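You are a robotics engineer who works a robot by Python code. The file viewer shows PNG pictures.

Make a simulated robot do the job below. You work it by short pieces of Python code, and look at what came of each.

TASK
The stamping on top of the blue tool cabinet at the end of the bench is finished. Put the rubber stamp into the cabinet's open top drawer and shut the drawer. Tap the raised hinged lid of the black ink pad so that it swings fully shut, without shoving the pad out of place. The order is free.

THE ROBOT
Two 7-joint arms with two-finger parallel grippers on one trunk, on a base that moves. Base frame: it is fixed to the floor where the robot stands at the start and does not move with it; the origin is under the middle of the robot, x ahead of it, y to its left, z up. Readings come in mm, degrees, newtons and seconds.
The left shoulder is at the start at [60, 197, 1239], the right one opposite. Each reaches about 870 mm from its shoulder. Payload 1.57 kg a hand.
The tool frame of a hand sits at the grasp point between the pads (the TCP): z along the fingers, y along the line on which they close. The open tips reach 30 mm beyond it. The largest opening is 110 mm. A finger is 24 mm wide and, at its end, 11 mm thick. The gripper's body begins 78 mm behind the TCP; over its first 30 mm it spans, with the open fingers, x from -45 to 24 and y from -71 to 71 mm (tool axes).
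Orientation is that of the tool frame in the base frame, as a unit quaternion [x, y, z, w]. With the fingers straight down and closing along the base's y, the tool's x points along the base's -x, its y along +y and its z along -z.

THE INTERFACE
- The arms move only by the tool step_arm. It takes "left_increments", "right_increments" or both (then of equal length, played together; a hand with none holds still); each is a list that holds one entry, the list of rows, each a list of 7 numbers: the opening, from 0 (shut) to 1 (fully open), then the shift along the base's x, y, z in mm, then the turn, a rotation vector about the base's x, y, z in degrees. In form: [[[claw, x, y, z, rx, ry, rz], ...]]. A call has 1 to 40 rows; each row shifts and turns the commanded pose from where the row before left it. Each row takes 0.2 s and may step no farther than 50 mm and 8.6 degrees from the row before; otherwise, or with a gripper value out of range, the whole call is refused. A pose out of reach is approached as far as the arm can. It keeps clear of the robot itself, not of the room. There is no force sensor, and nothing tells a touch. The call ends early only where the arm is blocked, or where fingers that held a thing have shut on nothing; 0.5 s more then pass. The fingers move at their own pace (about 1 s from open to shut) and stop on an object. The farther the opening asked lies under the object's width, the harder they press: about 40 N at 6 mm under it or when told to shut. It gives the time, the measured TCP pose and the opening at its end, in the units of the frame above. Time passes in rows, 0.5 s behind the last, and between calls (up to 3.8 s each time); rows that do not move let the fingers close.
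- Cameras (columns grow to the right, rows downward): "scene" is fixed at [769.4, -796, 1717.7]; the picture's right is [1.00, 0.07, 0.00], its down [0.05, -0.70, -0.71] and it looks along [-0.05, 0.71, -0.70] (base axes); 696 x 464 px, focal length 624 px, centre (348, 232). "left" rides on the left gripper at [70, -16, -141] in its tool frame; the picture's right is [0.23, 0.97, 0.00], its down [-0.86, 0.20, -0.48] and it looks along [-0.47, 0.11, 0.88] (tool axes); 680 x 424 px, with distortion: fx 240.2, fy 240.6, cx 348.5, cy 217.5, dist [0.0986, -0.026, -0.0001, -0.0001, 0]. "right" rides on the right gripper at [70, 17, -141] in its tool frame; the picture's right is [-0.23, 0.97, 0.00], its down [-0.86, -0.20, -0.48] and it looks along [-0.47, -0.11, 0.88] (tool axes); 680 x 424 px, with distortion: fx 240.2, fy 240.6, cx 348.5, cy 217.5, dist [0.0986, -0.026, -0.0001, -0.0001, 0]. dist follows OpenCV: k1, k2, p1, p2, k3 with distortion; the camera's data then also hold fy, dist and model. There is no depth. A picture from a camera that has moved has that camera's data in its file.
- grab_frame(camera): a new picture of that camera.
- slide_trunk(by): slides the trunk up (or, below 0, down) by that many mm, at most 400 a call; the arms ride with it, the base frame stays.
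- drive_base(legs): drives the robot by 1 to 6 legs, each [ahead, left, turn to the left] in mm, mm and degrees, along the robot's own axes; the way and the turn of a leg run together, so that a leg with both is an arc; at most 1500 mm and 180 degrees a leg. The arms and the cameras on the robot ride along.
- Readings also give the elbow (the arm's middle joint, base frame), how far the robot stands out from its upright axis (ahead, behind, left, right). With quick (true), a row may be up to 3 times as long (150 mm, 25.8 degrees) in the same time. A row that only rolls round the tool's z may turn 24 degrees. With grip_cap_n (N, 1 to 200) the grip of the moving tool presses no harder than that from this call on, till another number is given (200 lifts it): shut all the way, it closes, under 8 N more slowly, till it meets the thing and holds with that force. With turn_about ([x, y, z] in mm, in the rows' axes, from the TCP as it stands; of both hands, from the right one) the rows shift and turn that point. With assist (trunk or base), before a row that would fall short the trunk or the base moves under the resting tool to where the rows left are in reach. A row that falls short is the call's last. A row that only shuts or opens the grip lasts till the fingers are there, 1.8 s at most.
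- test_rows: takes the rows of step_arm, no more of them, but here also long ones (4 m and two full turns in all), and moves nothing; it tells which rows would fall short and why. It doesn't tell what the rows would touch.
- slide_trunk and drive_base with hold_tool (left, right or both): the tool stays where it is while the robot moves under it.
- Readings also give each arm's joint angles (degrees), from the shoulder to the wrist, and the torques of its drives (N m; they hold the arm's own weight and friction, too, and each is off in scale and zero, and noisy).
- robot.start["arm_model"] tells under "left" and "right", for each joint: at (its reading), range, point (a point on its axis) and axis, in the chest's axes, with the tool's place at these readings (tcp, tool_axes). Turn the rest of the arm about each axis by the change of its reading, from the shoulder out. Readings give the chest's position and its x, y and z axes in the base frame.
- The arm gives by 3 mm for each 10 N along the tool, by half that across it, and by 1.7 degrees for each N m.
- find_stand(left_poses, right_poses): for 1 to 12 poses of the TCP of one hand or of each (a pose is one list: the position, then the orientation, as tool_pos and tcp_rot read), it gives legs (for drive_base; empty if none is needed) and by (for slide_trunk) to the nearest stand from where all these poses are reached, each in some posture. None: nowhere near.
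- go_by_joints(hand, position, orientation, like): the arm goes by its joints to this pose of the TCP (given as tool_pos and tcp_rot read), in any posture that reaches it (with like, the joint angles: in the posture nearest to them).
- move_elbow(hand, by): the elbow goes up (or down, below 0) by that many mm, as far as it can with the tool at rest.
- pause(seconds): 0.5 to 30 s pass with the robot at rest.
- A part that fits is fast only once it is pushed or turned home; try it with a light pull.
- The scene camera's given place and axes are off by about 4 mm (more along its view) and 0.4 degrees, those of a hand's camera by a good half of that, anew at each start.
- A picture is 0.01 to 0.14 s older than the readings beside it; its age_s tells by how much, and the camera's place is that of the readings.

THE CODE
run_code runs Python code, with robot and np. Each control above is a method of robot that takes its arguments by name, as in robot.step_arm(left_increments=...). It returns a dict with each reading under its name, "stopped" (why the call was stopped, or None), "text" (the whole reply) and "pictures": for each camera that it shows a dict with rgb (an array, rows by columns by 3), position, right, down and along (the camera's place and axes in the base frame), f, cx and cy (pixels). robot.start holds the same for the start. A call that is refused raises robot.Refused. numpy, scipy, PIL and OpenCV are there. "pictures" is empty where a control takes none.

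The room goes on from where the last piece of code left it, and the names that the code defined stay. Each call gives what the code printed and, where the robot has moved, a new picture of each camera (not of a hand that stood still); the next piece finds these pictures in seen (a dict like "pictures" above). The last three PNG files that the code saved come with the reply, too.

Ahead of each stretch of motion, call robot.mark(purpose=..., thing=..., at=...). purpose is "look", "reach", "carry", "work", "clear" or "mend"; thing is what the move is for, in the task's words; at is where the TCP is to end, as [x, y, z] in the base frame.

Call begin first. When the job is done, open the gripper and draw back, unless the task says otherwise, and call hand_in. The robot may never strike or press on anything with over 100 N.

Request:
begin()

```text
The code runs in /workdir/runs/start0.
t: 0.0
left_tool_pos: [567.8, 95.8, 1236.2]
left_tcp_rot: [0.0, 1.0, 0.0, 0.0]
left_finger_gap: 110.2
left_joint angles: [-10.2, 34.0, 1.8, 61.6, -1.0, 84.3, 11.8]
left_joint torques: [-0.68, -15.39, 0.51, -5.99, 0.04, -0.01, -0.02]
left_elbow: [260.7, 161.5, 1476.6]
right_tool_pos: [438.3, -289.0, 1264.4]
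right_tcp_rot: [0.0, 1.0, 0.001, 0.0]
right_finger_gap: 109.7
right_joint angles: [9.2, 7.7, -5.0, 95.1, 0.7, 77.2, -14.3]
right_joint torques: [0.98, -9.7, 0.18, -5.76, -0.04, -0.13, 0.08]
right_elbow: [137.3, -213.4, 1542.1]
trunk travel left (down, up): [-734.0, 256.0]
robot x, y, heading: [-3.5, -1.5, 0.1]
stands out: [613.0, 332.0, 298.0, 360.0]
chest position: [3.5, 0.2, 1237.8]
chest axes: [[1.0, 0.0, -0.0023], [0.0, 1.0, 0.0006], [0.0023, -0.0006, 1.0]]
at 0 s; pictures: scene, right, left
```

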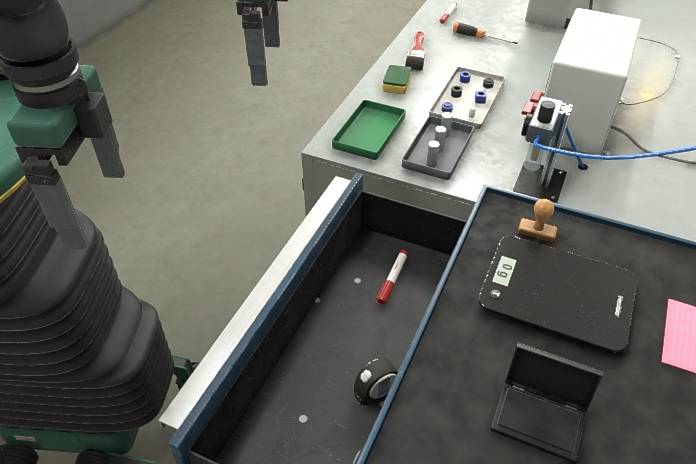

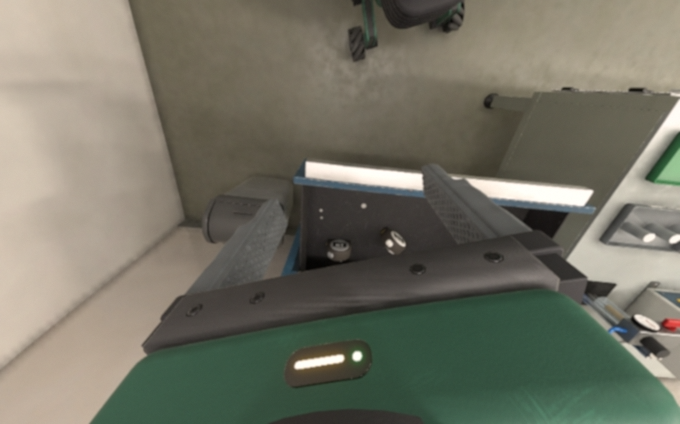

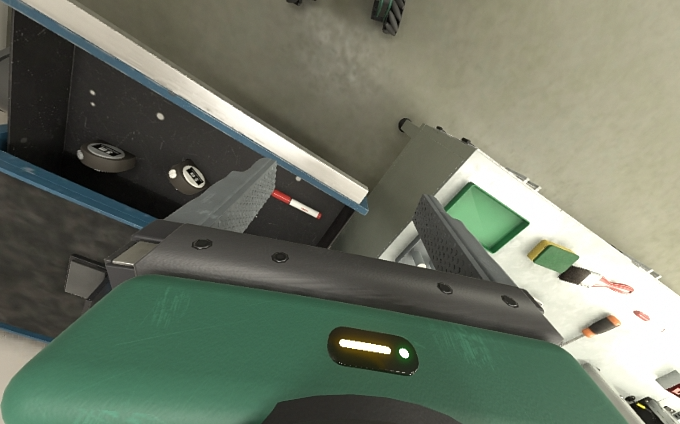

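```python
import numpy as np, cv2, json
from PIL import Image
s=robot.start
print(s.keys())
for k,v in s['pictures'].items():
    print(k,{a:(b if a!='rgb' else b.shape) for a,b in v.items()})
print(json.dumps(s['arm_model'],default=lambda x:np.array(x).tolist()))
P0=s['pictures']
for k in P0:
    im=Image.fromarray(P0[k]['rgb']); im.resize((im.width*2,im.height*2),Image.LANCZOS).save(f'{k}0.png')
```

```text
dict_keys(['stopped', 'text', 't', 'left_tool_pos', 'left_tcp_rot', 'left_finger_gap', 'left_joint angles', 'left_joint torques', 'left_elbow', 'right_tool_pos', 'right_tcp_rot', 'right_finger_gap', 'right_joint angles', 'right_joint torques', 'right_elbow', 'trunk travel left (down, up)', 'robot x, y, heading', 'stands out', 'chest position', 'chest axes', 'pictures', 'arm_model'])
scene {'position': array([ 769.4, -796. , 1717.7]), 'right': array([0.9977, 0.0673, 0.    ]), 'down': array([ 0.0472, -0.6995, -0.7131]), 'along': array([-0.048 ,  0.7115, -0.7011]), 'f': 624.0, 'cx': 348.0, 'cy': 232.0, 'age_s': 0.084, 'rgb': (464, 696, 3)}
right {'position': array([ 365.3, -273. , 1403.5]), 'right': array([2.272e-01, 9.738e-01, 3.000e-04]), 'down': array([ 0.8554, -0.1997,  0.478 ]), 'along': array([ 0.4655, -0.1083, -0.8784]), 'f': 240.2, 'cx': 348.5, 'cy': 217.5, 'fy': 240.6, 'dist': array([ 0.0986, -0.026 , -0.0001, -0.0001,  0.    ]), 'model': 'radial', 'age_s': 0.105, 'rgb': (424, 680, 3)}
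left {'position': array([ 496.6,   80.5, 1377.4]), 'right': array([-2.265e-01,  9.740e-01,  3.000e-04]), 'down': array([0.856 , 0.1988, 0.4773]), 'along': array([ 0.4648,  0.1084, -0.8788]), 'f': 240.2, 'cx': 348.5, 'cy': 217.5, 'fy': 240.6, 'dist': array([ 0.0986, -0.026 , -0.0001, -0.0001,  0.    ]), 'model': 'radial', 'age_s': 0.103, 'rgb': (424, 680, 3)}
{"left": {"at": [-10.21, 34.02, 1.76, 61.56, -1.0, 84.34, 11.77], "range": [[-129.0, 129.0], [-18.0, 155.0], [-147.0, 147.0], [2.0, 147.0], [-164.0, 164.0], [-115.0, 115.0], [-172.0, 172.0]], "point": [[57.4, 197.9, -99.0], [57.2, 198.0, 1.0], [108.3, 188.8, 78.3], [256.4, 161.0, 239.1], [356.3, 140.9, 265.0], [561.3, 98.1, 245.1], [561.6, 98.1, 175.1]], "axis": [[-0.0023, 0.0006, 1.0], [0.1773, 0.9842, -0.0002], [-0.5487, 0.0986, -0.8302], [0.2023, 0.9792, -0.0174], [-0.9746, 0.203, 0.0947], [0.2039, 0.979, 0.0001], [-0.0038, 0.0007, 1.0]], "slides": [false, false, false, false, false, false, false], "tcp": [562.3, 98.0, 2.1], "tool_axes": [[-1.0, 0.0, -0.0038], [0.0, 1.0, -0.0007], [0.0038, -0.0007, -1.0]]}, "right": {"at": [9.15, 7.66, -4.99, 95.12, 0.74, 77.17, -14.26], "range": [[-129.0, 129.0], [-18.0, 155.0], [-147.0, 147.0], [2.0, 147.0], [-164.0, 164.0], [-115.0, 115.0], [-172.0, 172.0]], "point": [[57.4, -196.5, -98.8], [57.2, -196.4, 1.2], [69.2, -198.3, 93.6], [131.5, -211.4, 304.5], [232.7, -236.7, 317.5], [431.7, -287.2, 271.6], [432.0, -287.2, 201.6]], "axis": [[0.0023, -0.0006, -1.0], [0.1591, 0.9873, -0.0003], [0.1294, -0.0206, 0.9914], [0.2436, 0.9698, -0.0117], [0.9458, -0.2402, -0.2184], [0.2464, 0.9692, 0.0009], [0.0037, 0.0, -1.0]], "slides": [false, false, false, false, false, false, false], "tcp": [432.6, -287.2, 28.6], "tool_axes": [[-1.0, 0.0001, -0.0037], [0.0001, 1.0, 0.0], [0.0037, 0.0, -1.0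]]}}
at 0 s; pictures: scene0.png, right0.png, left0.png
```

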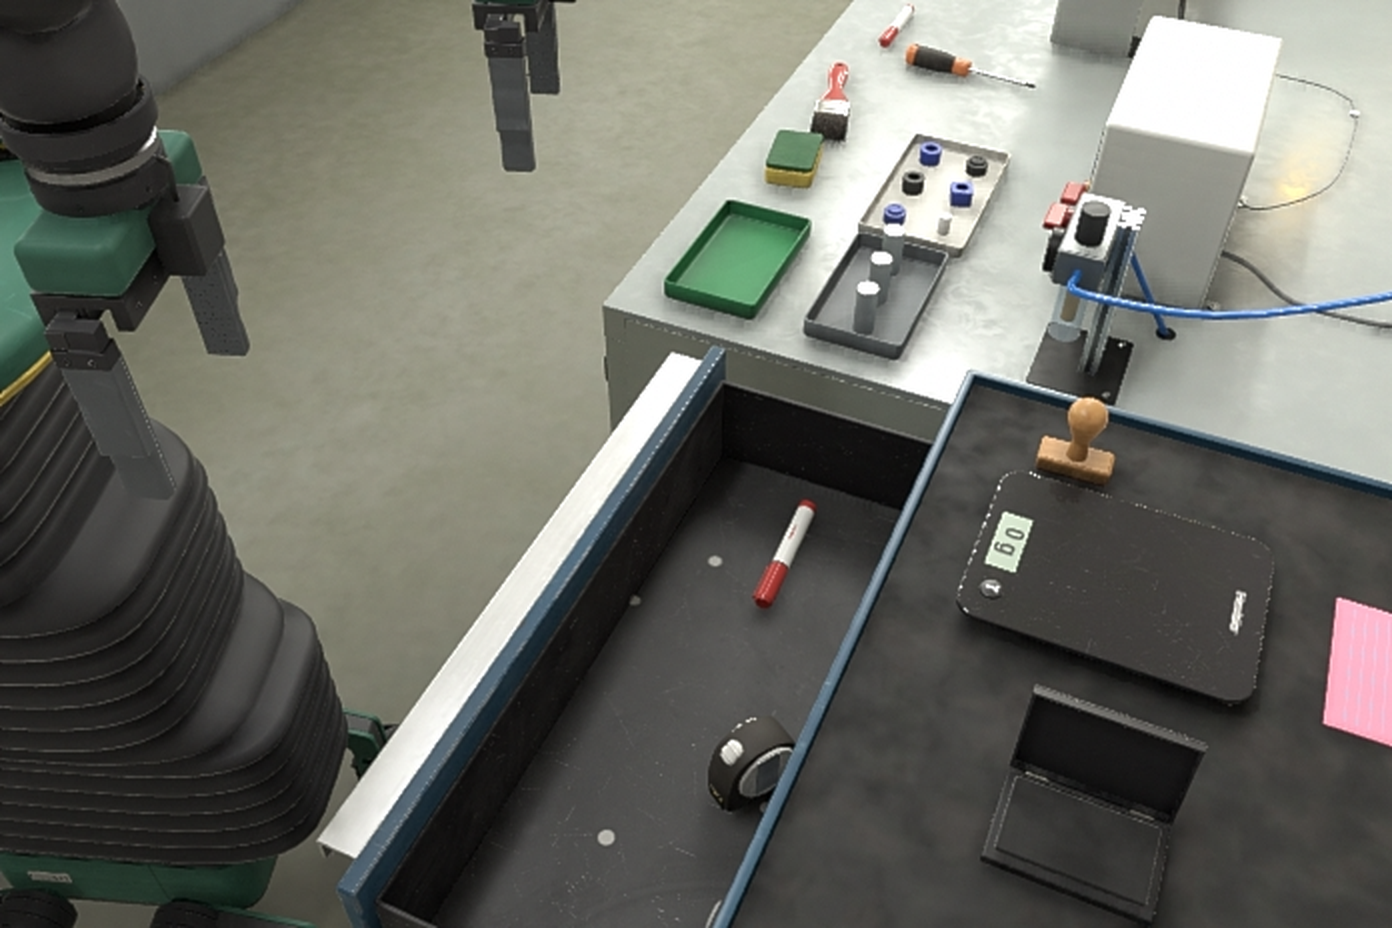

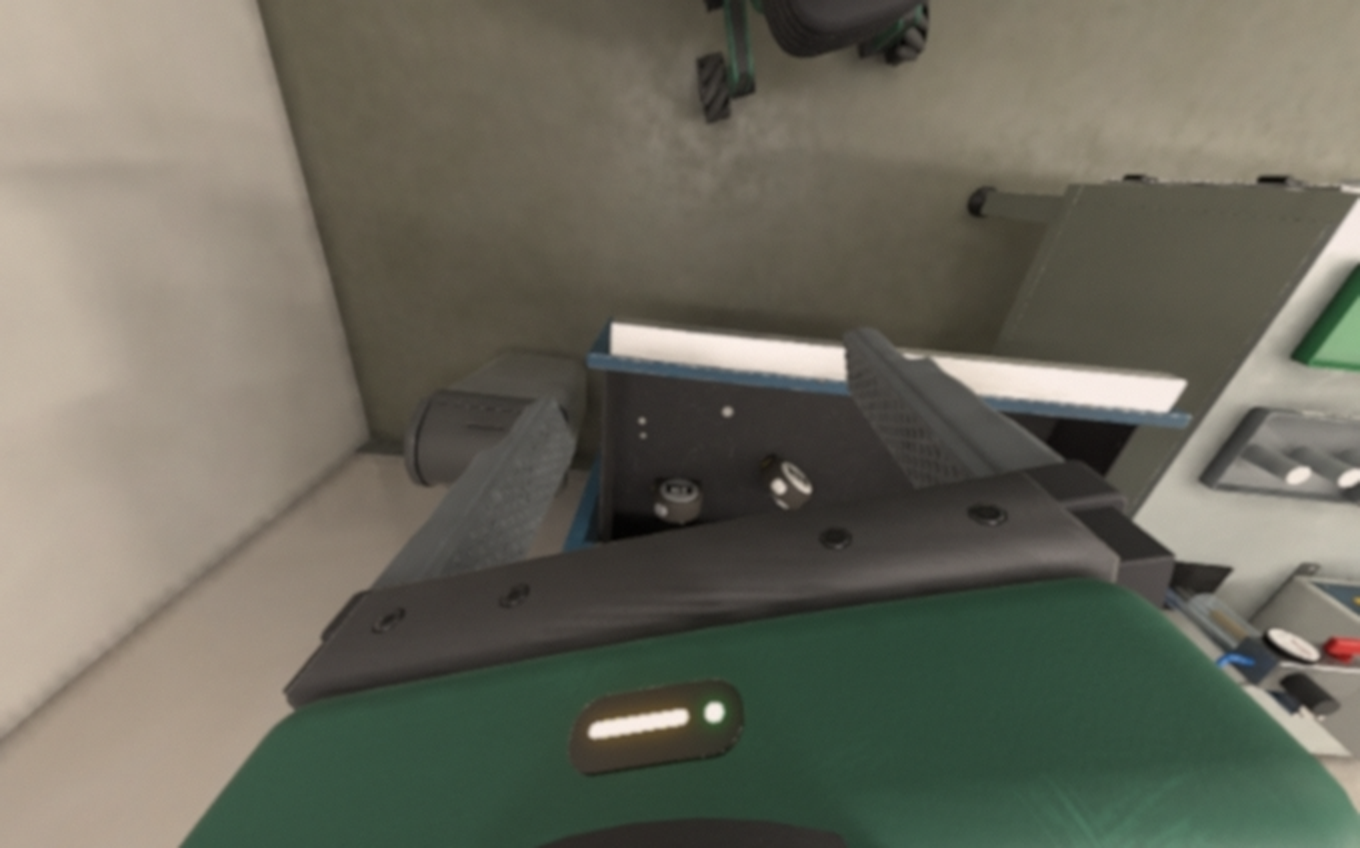

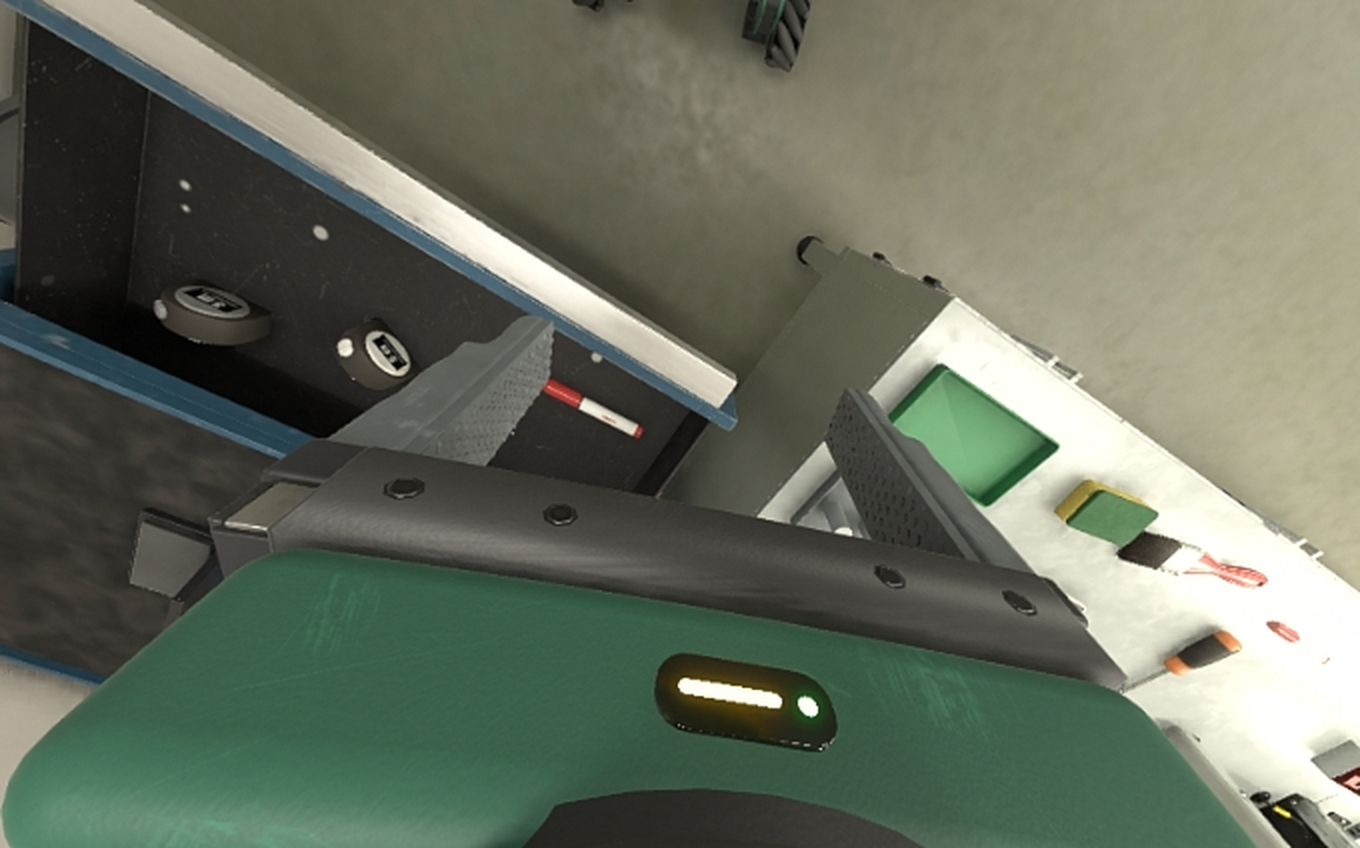

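```python
from scipy.spatial.transform import Rotation as Rot
from PIL import ImageDraw
np.set_printoptions(precision=1,suppress=True)
def Kd(c):
    K=np.array([[c['f'],0,c['cx']],[0,c.get('fy',c['f']),c['cy']],[0,0,1.]])
    return K,np.array(c.get('dist',np.zeros(5)),float)
def Rc(c): return np.array([c['right'],c['down'],c['along']],float)
def ray(c,uv):
    K,d=Kd(c)
    xd=np.array([(uv[0]-K[0,2])/K[0,0],(uv[1]-K[1,2])/K[1,1]])
    x=xd.copy()
    for i in range(100):
        r2=x@x
        rad=1+d[0]*r2+d[1]*r2*r2
        tan=np.array([2*d[2]*x[0]*x[1]+d[3]*(r2+2*x[0]**2),d[2]*(r2+2*x[1]**2)+2*d[3]*x[0]*x[1]])
        x=(xd-tan)/rad
    v=Rc(c).T@np.array([x[0],x[1],1]); return np.array(c['position'],float),v/np.linalg.norm(v)
def proj(c,P):
    K,d=Kd(c); P=np.atleast_2d(np.array(P,float))
    q=(P-np.array(c['position']))@Rc(c).T
    uv,_=cv2.projectPoints(q,np.zeros(3),np.zeros(3),K,d); return uv.reshape(-1,2)
def onz(c,uv,z):
    o,v=ray(c,uv); return o+v*(z-o[2])/v[2]
def tri(*obs):
    A=np.zeros((3,3));b=np.zeros(3)
    for c,uv in obs:
        o,v=ray(c,uv);M=np.eye(3)-np.outer(v,v);A+=M;b+=M@o
    p=np.linalg.solve(A,b)
    return p,[np.round(proj(c,p)[0]-uv,1).tolist() for c,uv in obs]
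def zoom(c,box,name,k=None,gamma=1.0,pts=None,lines=None,grid=True):
    x0,y0,x1,y1=box
    if k is None: k=max(1,int(min(1300/(x1-x0),1000/(y1-y0))))
    a=(255*(c['rgb'][y0:y1,x0:x1]/255.)**gamma).astype(np.uint8)
    im=Image.fromarray(a).resize(((x1-x0)*k,(y1-y0)*k),Image.BICUBIC)
    d=ImageDraw.Draw(im)
    f=lambda p:((p[0]-x0+.5)*k,(p[1]-y0+.5)*k)
    st=10 if x1-x0<220 else 20 if x1-x0<400 else 50
    if grid:
      for x in range((x0//st+1)*st,x1,st):
        X=f((x,0))[0]; d.line([X,0,X,8],fill='yellow'); d.text((X+2,8),str(x),fill='yellow')
        for y in range((y0//st+1)*st,y1,st):
            Y=f((0,y))[1]; d.ellipse([X-1,Y-1,X+1,Y+1],fill='cyan')
      for y in range((y0//st+1)*st,y1,st):
        Y=f((0,y))[1]; d.line([0,Y,8,Y],fill='yellow'); d.text((10,Y-5),str(y),fill='yellow')
    if pts is not None:
        for p in proj(c,pts):
            X,Y=f(p); d.ellipse([X-3,Y-3,X+3,Y+3],outline='red')
    if lines is not None:
        for L in lines:
            L=np.array(L,float); Q=np.concatenate([np.linspace(L[i],L[i+1],12) for i in range(len(L)-1)])
            d.line([f(p) for p in proj(c,Q)],fill='lime')
    im.save(name)
S,Lc,Rr=P0['scene'],P0['left'],P0['right']
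zoom(S,(470,170,590,270),'a.png',gamma=.8)
zoom(S,(475,330,620,464),'b.png',gamma=.55)
zoom(S,(300,160,420,260),'c.png',gamma=.7)
```

```text
at 0 s; pictures: a.png, b.png, c.png
```

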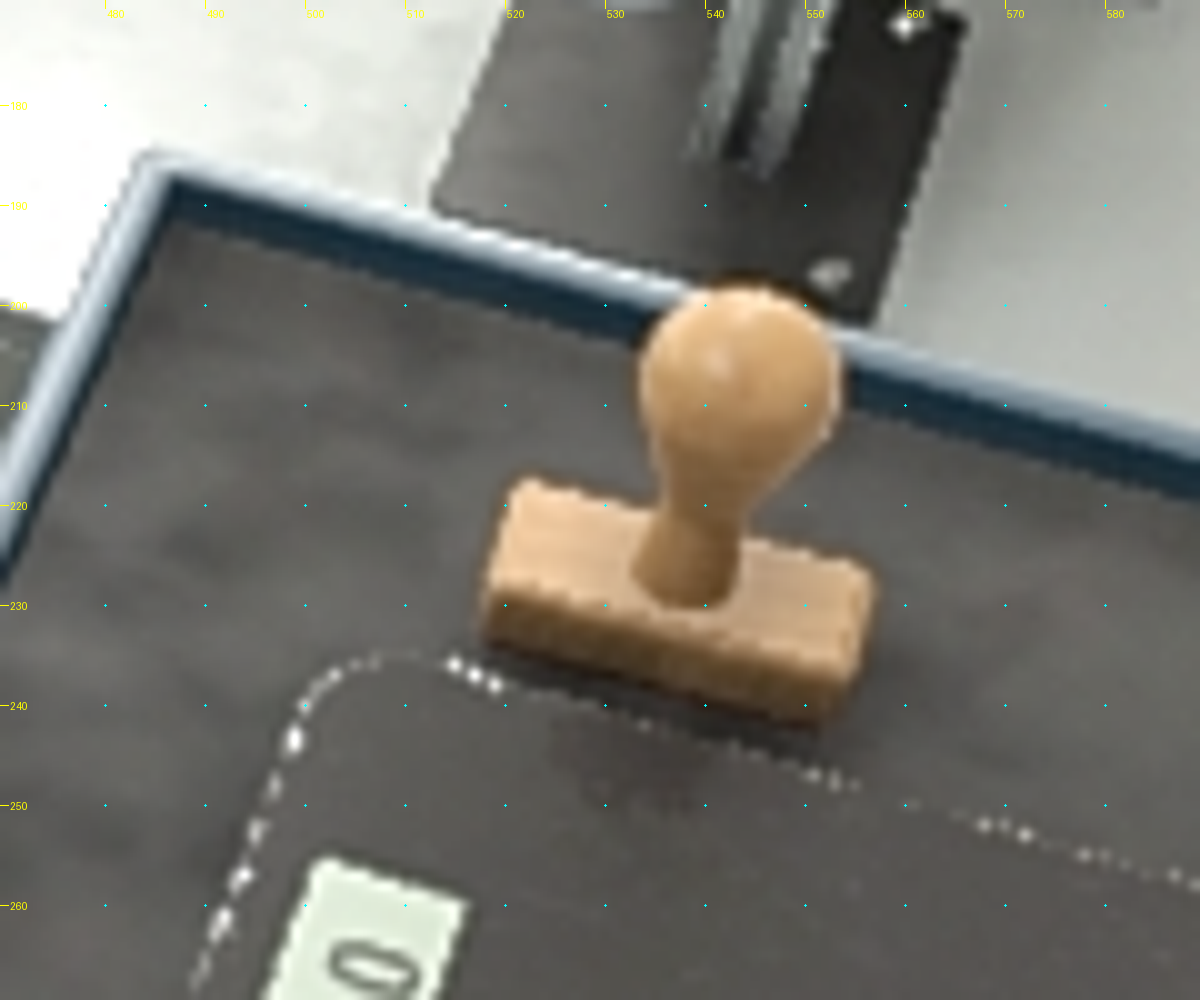

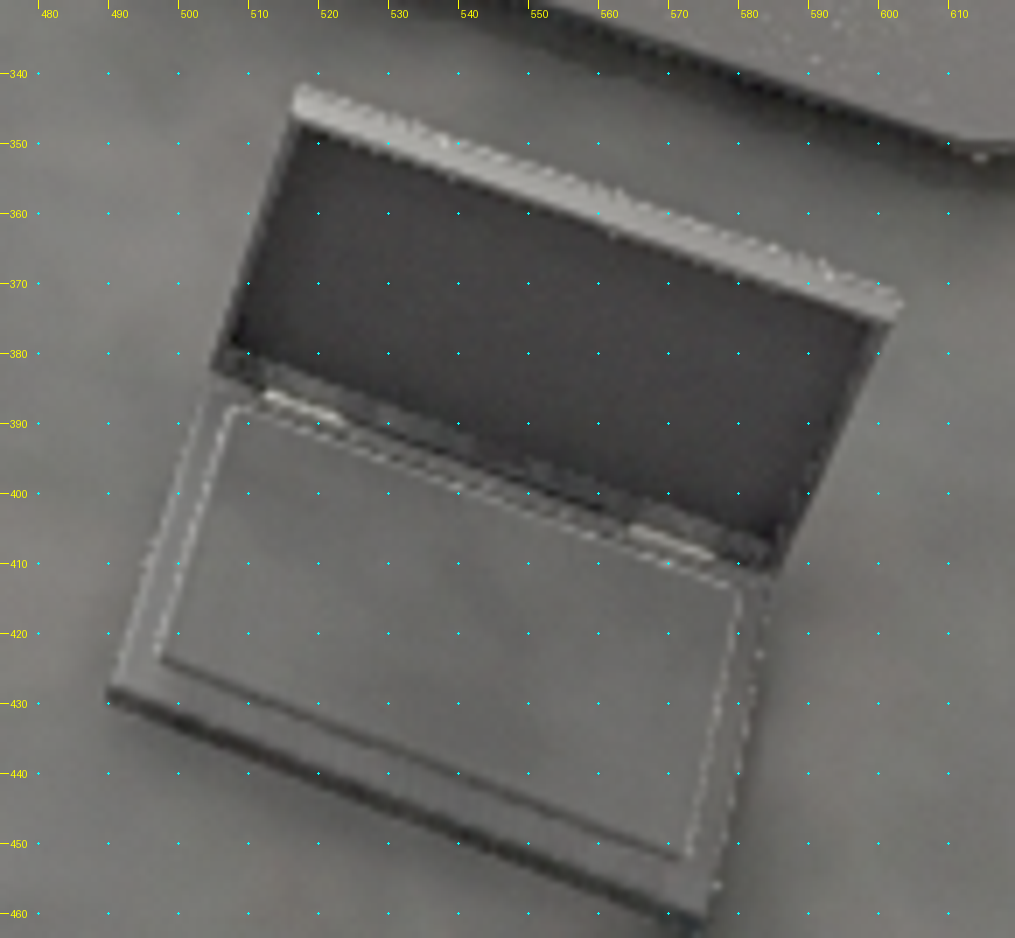

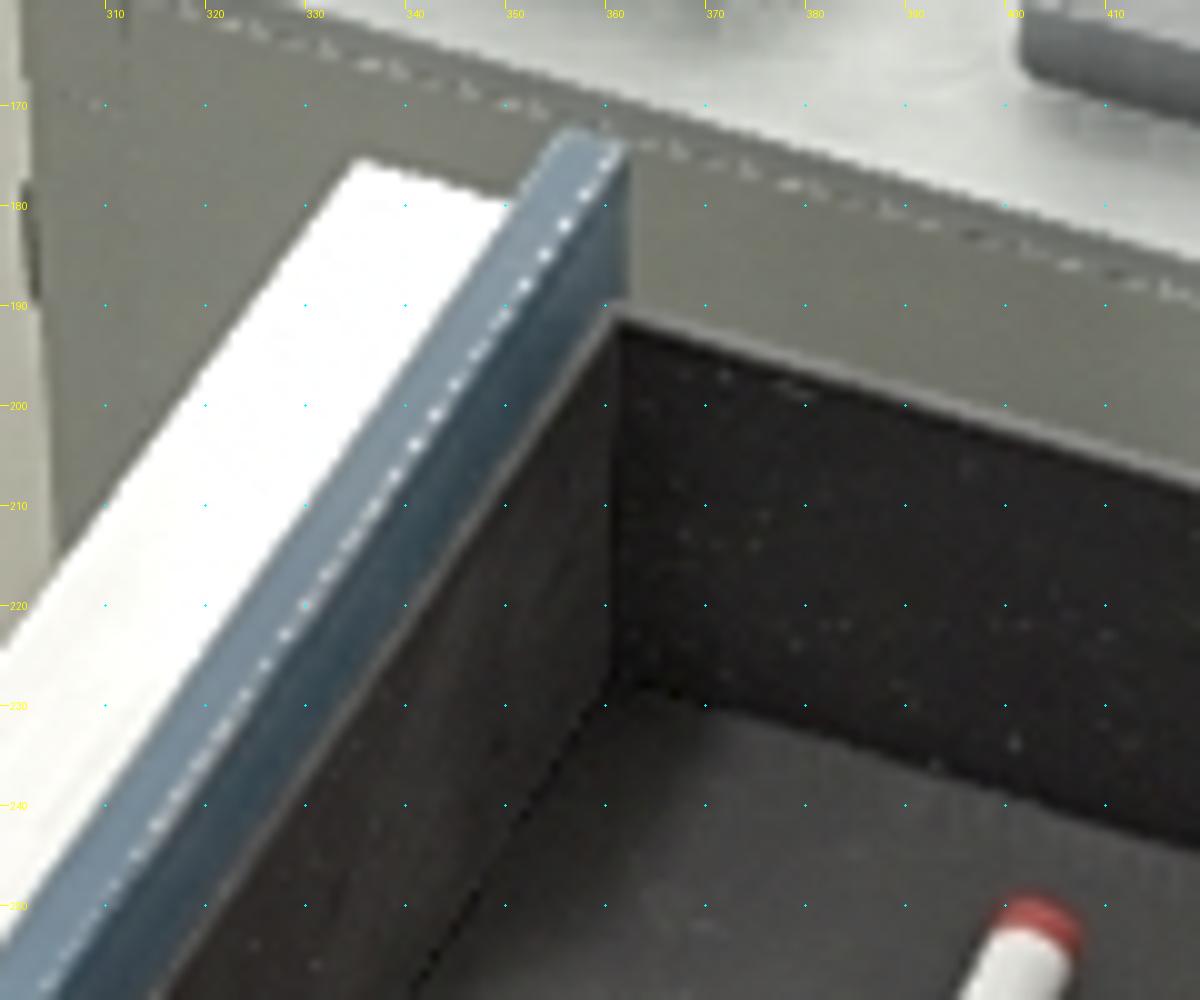

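```python
zoom(Lc,(260,150,390,260),'a.png',gamma=.7)
zoom(Lc,(0,70,220,350),'b.png',gamma=.6)
zoom(S,(145,370,375,464),'c.png',gamma=.7)
```

```text
at 0 s; pictures: a.png, b.png, c.png
```

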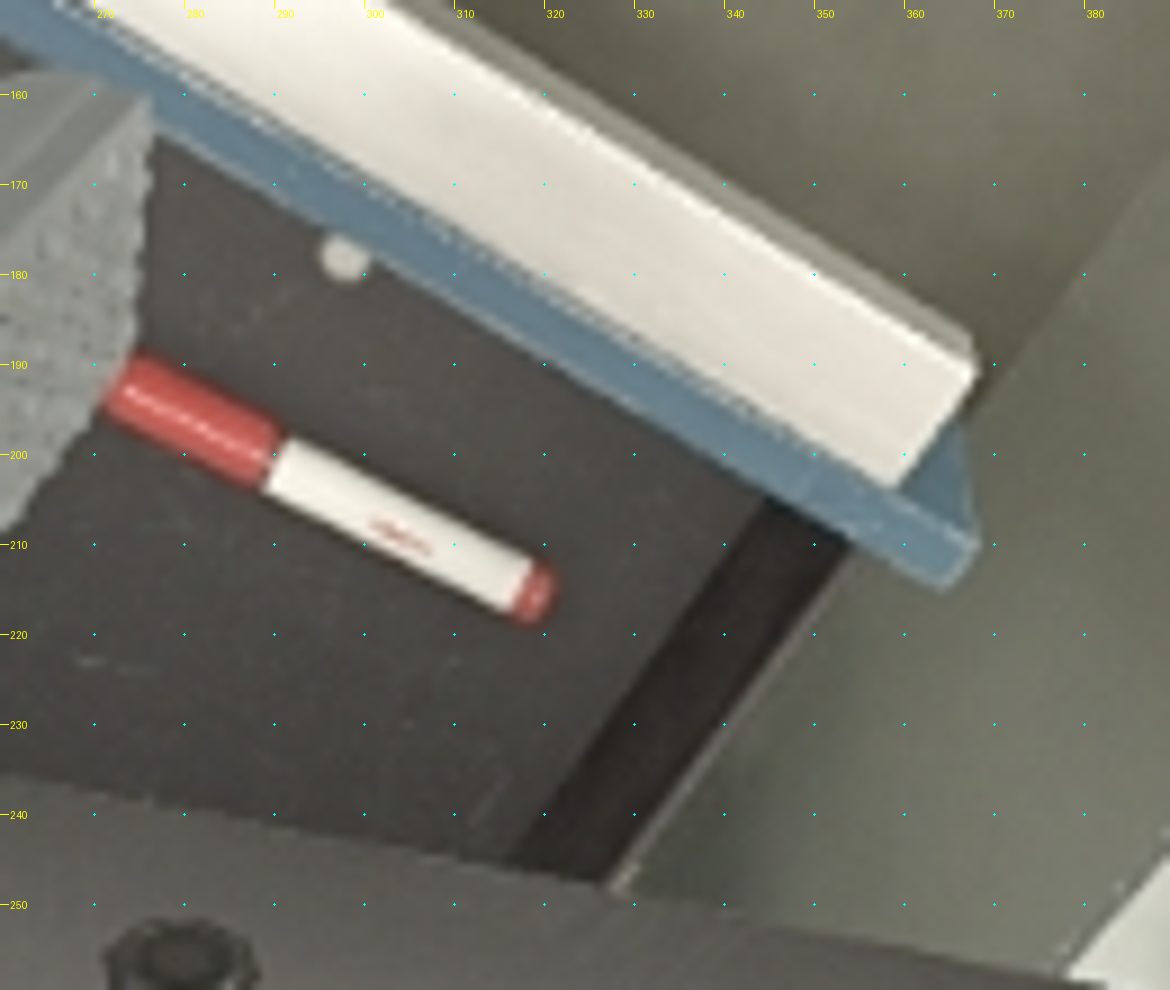

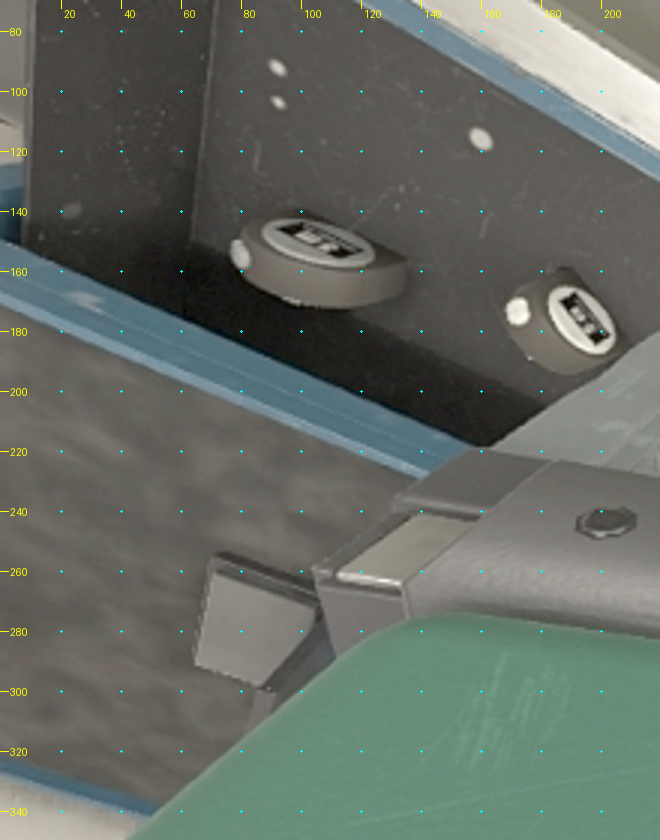

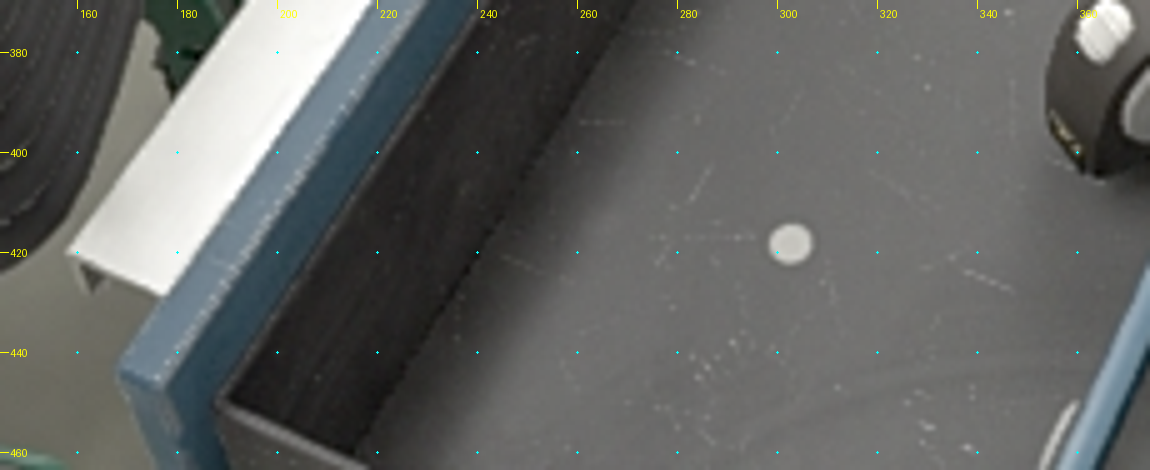

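```python
zoom(Rr,(270,150,420,285),'a.png',gamma=.7)
zoom(Rr,(510,165,620,265),'b.png',gamma=.7)
zoom(Lc,(50,240,130,320),'c.png',gamma=.6)
```

```text
at 0 s; pictures: a.png, b.png, c.png
```

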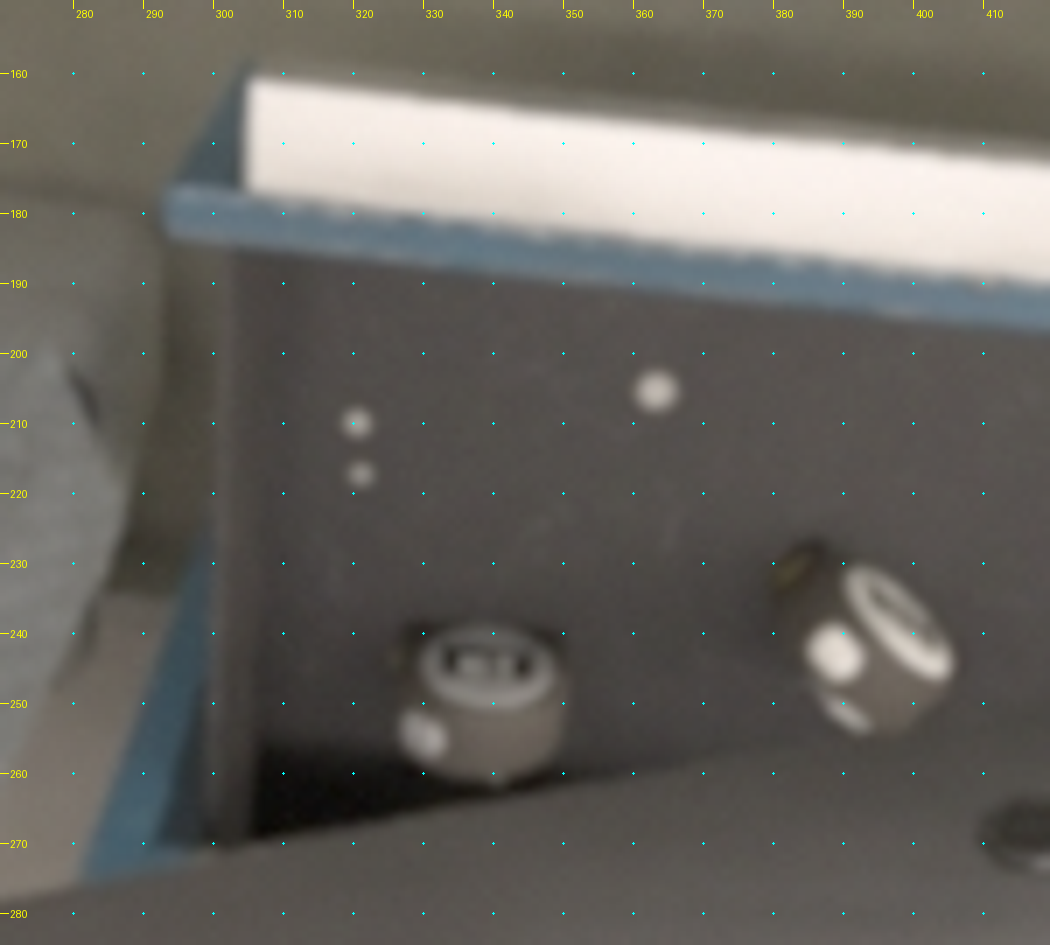

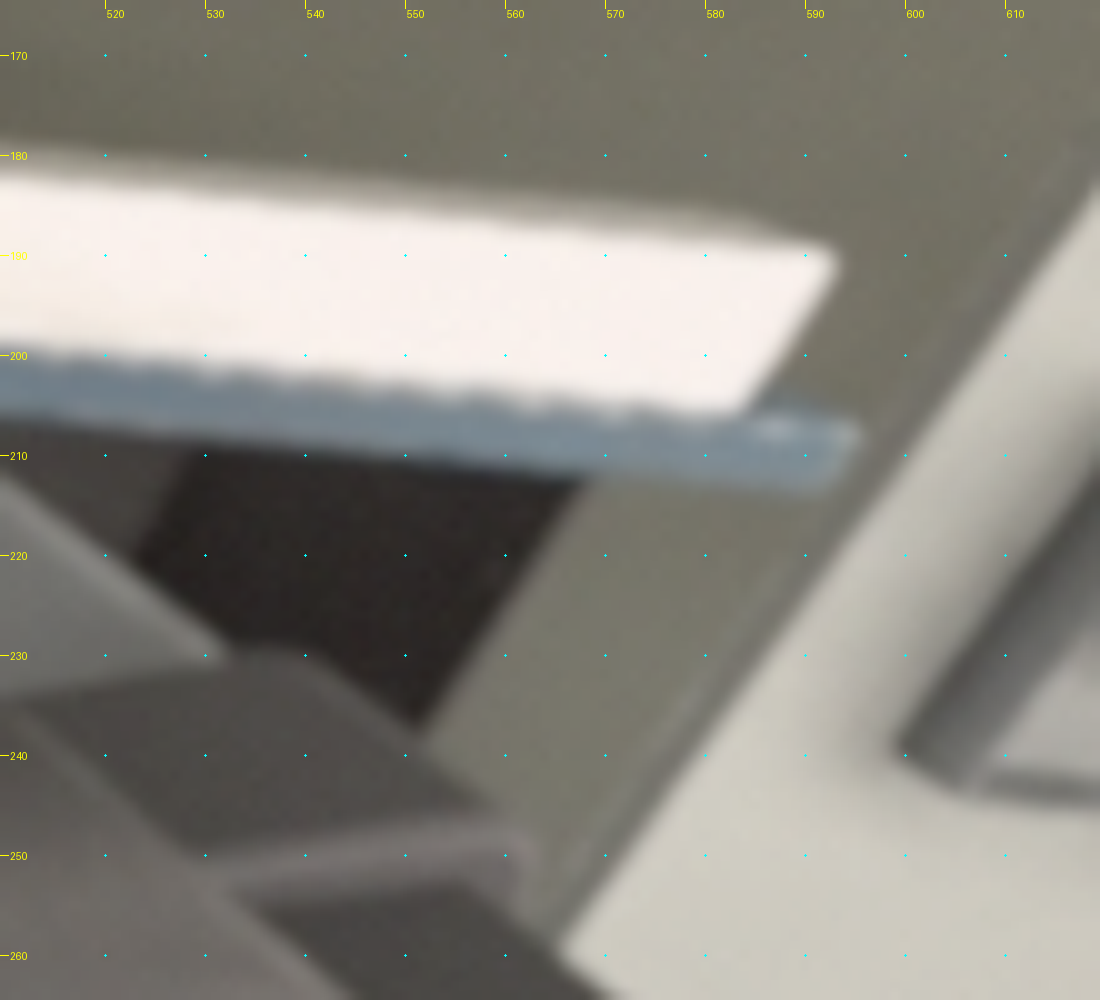

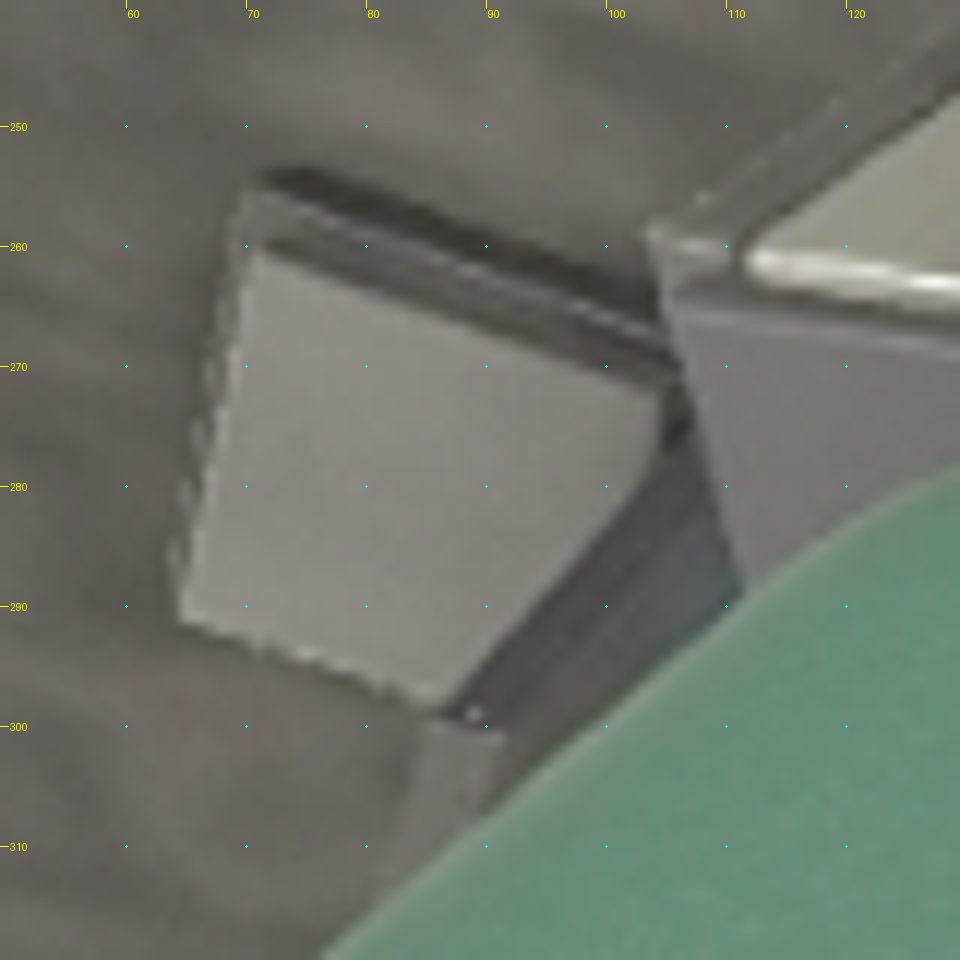

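```python
print('handle far',tri((S,(335.3,175.2)),(Lc,(368.3,190.7)),(Rr,(593.7,189.5))))
print('handle near',tri((S,(157.7,420)),(Rr,(305,160.7))))
print('front far outer',tri((S,(356,172)),(Lc,(368.3,210)),(Rr,(596,207))))
print('front far inner',tri((S,(362,173.8)),(Lc,(364.6,215.3)),(Rr,(591.5,213.8))))
print('front near outer',tri((S,(168,444)),(Rr,(293.2,176.3))))
print('front near inner',tri((S,(176.5,447.5)),(Rr,(293,183.2))))
print('spot',tri((S,(302.6,418.3)),(Lc,(160,115.8)),(Rr,(363.3,205.4))))
print('spot2',tri((S,(357,280.3)),(Lc,(297.8,178.2))))
print('spot3',tri((Lc,(91.8,92)),(Rr,(320.6,210))))
print('marker end',tri((S,(403.5,252)),(Lc,(319.5,215.5))))
print('tape button',tri((S,(365.4,375.5)),(Lc,(172,173.2)),(Rr,(389,243))))
print('tape2 button',tri((Lc,(79.6,154)),(Rr,(330,254.3))))
print('pad felt corner',tri((S,(497,423)),(Lc,(70.6,260.2))))
print('pad felt corner2',tri((S,(572.8,452)),(Lc,(64.6,291))))
print('pad case corner',tri((S,(490.5,427)),(Lc,(70,254.8))))
```

```text
handle far (array([673.2, 165.4, 921.4]), [[-3.0, 2.1], [1.0, 2.5], [0.4, 0.9]])
handle near (array([ 475.6, -384.4,  928.6]), [[-2.2, 1.3], [1.4, 1.1]])
front far outer (array([714.7, 176.6, 923.1]), [[-2.6, 2.0], [0.9, 2.3], [0.2, 0.6]])
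front far inner (array([728.1, 171. , 924.2]), [[-2.0, 1.9], [0.5, 2.1], [0.6, 0.2]])
front near outer (array([ 500. , -418. ,  929.3]), [[-1.9, 1.1], [1.2, 0.8]])
front near inner (array([ 513.4, -422.9,  931.1]), [[-1.8, 1.1], [1.1, 0.8]])
spot (array([ 658.6, -296.8,  796.5]), [[-2.3, 1.3], [0.1, 2.0], [0.7, -0.3]])
spot2 (array([728.7,   4.1, 795. ]), [[-2.2, 1.0], [0.4, 1.9]])
spot3 (array([ 643.1, -418.1,  796.9]), [[-0.5, 1.0], [0.1, -0.8]])
marker end (array([817.7,  76. , 804.3]), [[-2.5, 1.7], [0.5, 2.2]])
tape button (array([ 756.5, -249.4,  857.7]), [[-2.4, 1.3], [0.3, 2.0], [0.4, -0.2]])
tape2 button (array([ 754.3, -416.7,  858.5]), [[-0.6, 0.9], [0.1, -0.7]])
pad felt corner (array([ 933.2, -379.9,  969. ]), [[-2.1, 1.3], [0.5, 1.6]])
pad felt corner2 (array([1024.6, -413.3,  968.4]), [[-2.1, 1.4], [0.3, 1.5]])
pad case corner (array([ 925. , -383.4,  963.7]), [[-2.3, 1.4], [0.6, 1.7]])
at 0 s; pictures: none, as the robot has not moved
```

```python
zoom(S,(225,0,305,95),'a.png',gamma=.7)
zoom(S,(10,100,140,260),'b.png',gamma=.7)
zoom(S,(440,170,696,464),'c.png',gamma=.7)
for h,c in (('left',Lc),('right',Rr)):
    p=np.array(s[h+'_tool_pos']);R=Rot.from_quat(s[h+'_tcp_rot']).as_matrix()
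    print(h,R.T@(c['position']-p),np.round(R.T@Rc(c).T,3).T.tolist())
    for y in(-66,-55,55,66):
        print(y,proj(S,[p+R@np.array([x,y,30]) for x in(12,-12)]).tolist())
```

```text
left [  71.2  -15.3 -141.2] [[0.226, 0.974, -0.0], [-0.856, 0.199, -0.477], [-0.465, 0.108, 0.879]]
-66 [[245.22090279904114, 86.52187312893156], [260.7381401795084, 87.08640076317675]]
-55 [[246.5342028531748, 82.7232850364893], [261.92691198749367, 83.2786814490529]]
55 [[258.5826711045941, 47.874304494718075], [272.83184807122484, 48.34940783540469]]
66 [[259.6887622357386, 44.675047335855936], [273.8328608457882, 45.143093848324526]]
right [  73.    16.3 -139.1] [[-0.227, 0.974, 0.002], [-0.855, -0.199, -0.478], [-0.466, -0.11, 0.878]]
-66 [[56.49588221003984, 250.666774430897], [78.35863166392562, 251.75704422148124]]
-55 [[60.541359438227516, 243.3451376688581], [82.15833778404658, 244.4103278863721]]
55 [[96.39308271852909, 178.45951840927395], [115.82538909564369, 179.31522105268976]]
66 [[99.57450121092185, 172.70168335658042], [118.81237030677536, 173.53990502488435]]
at 0 s; pictures: a.png, b.png, c.png
```

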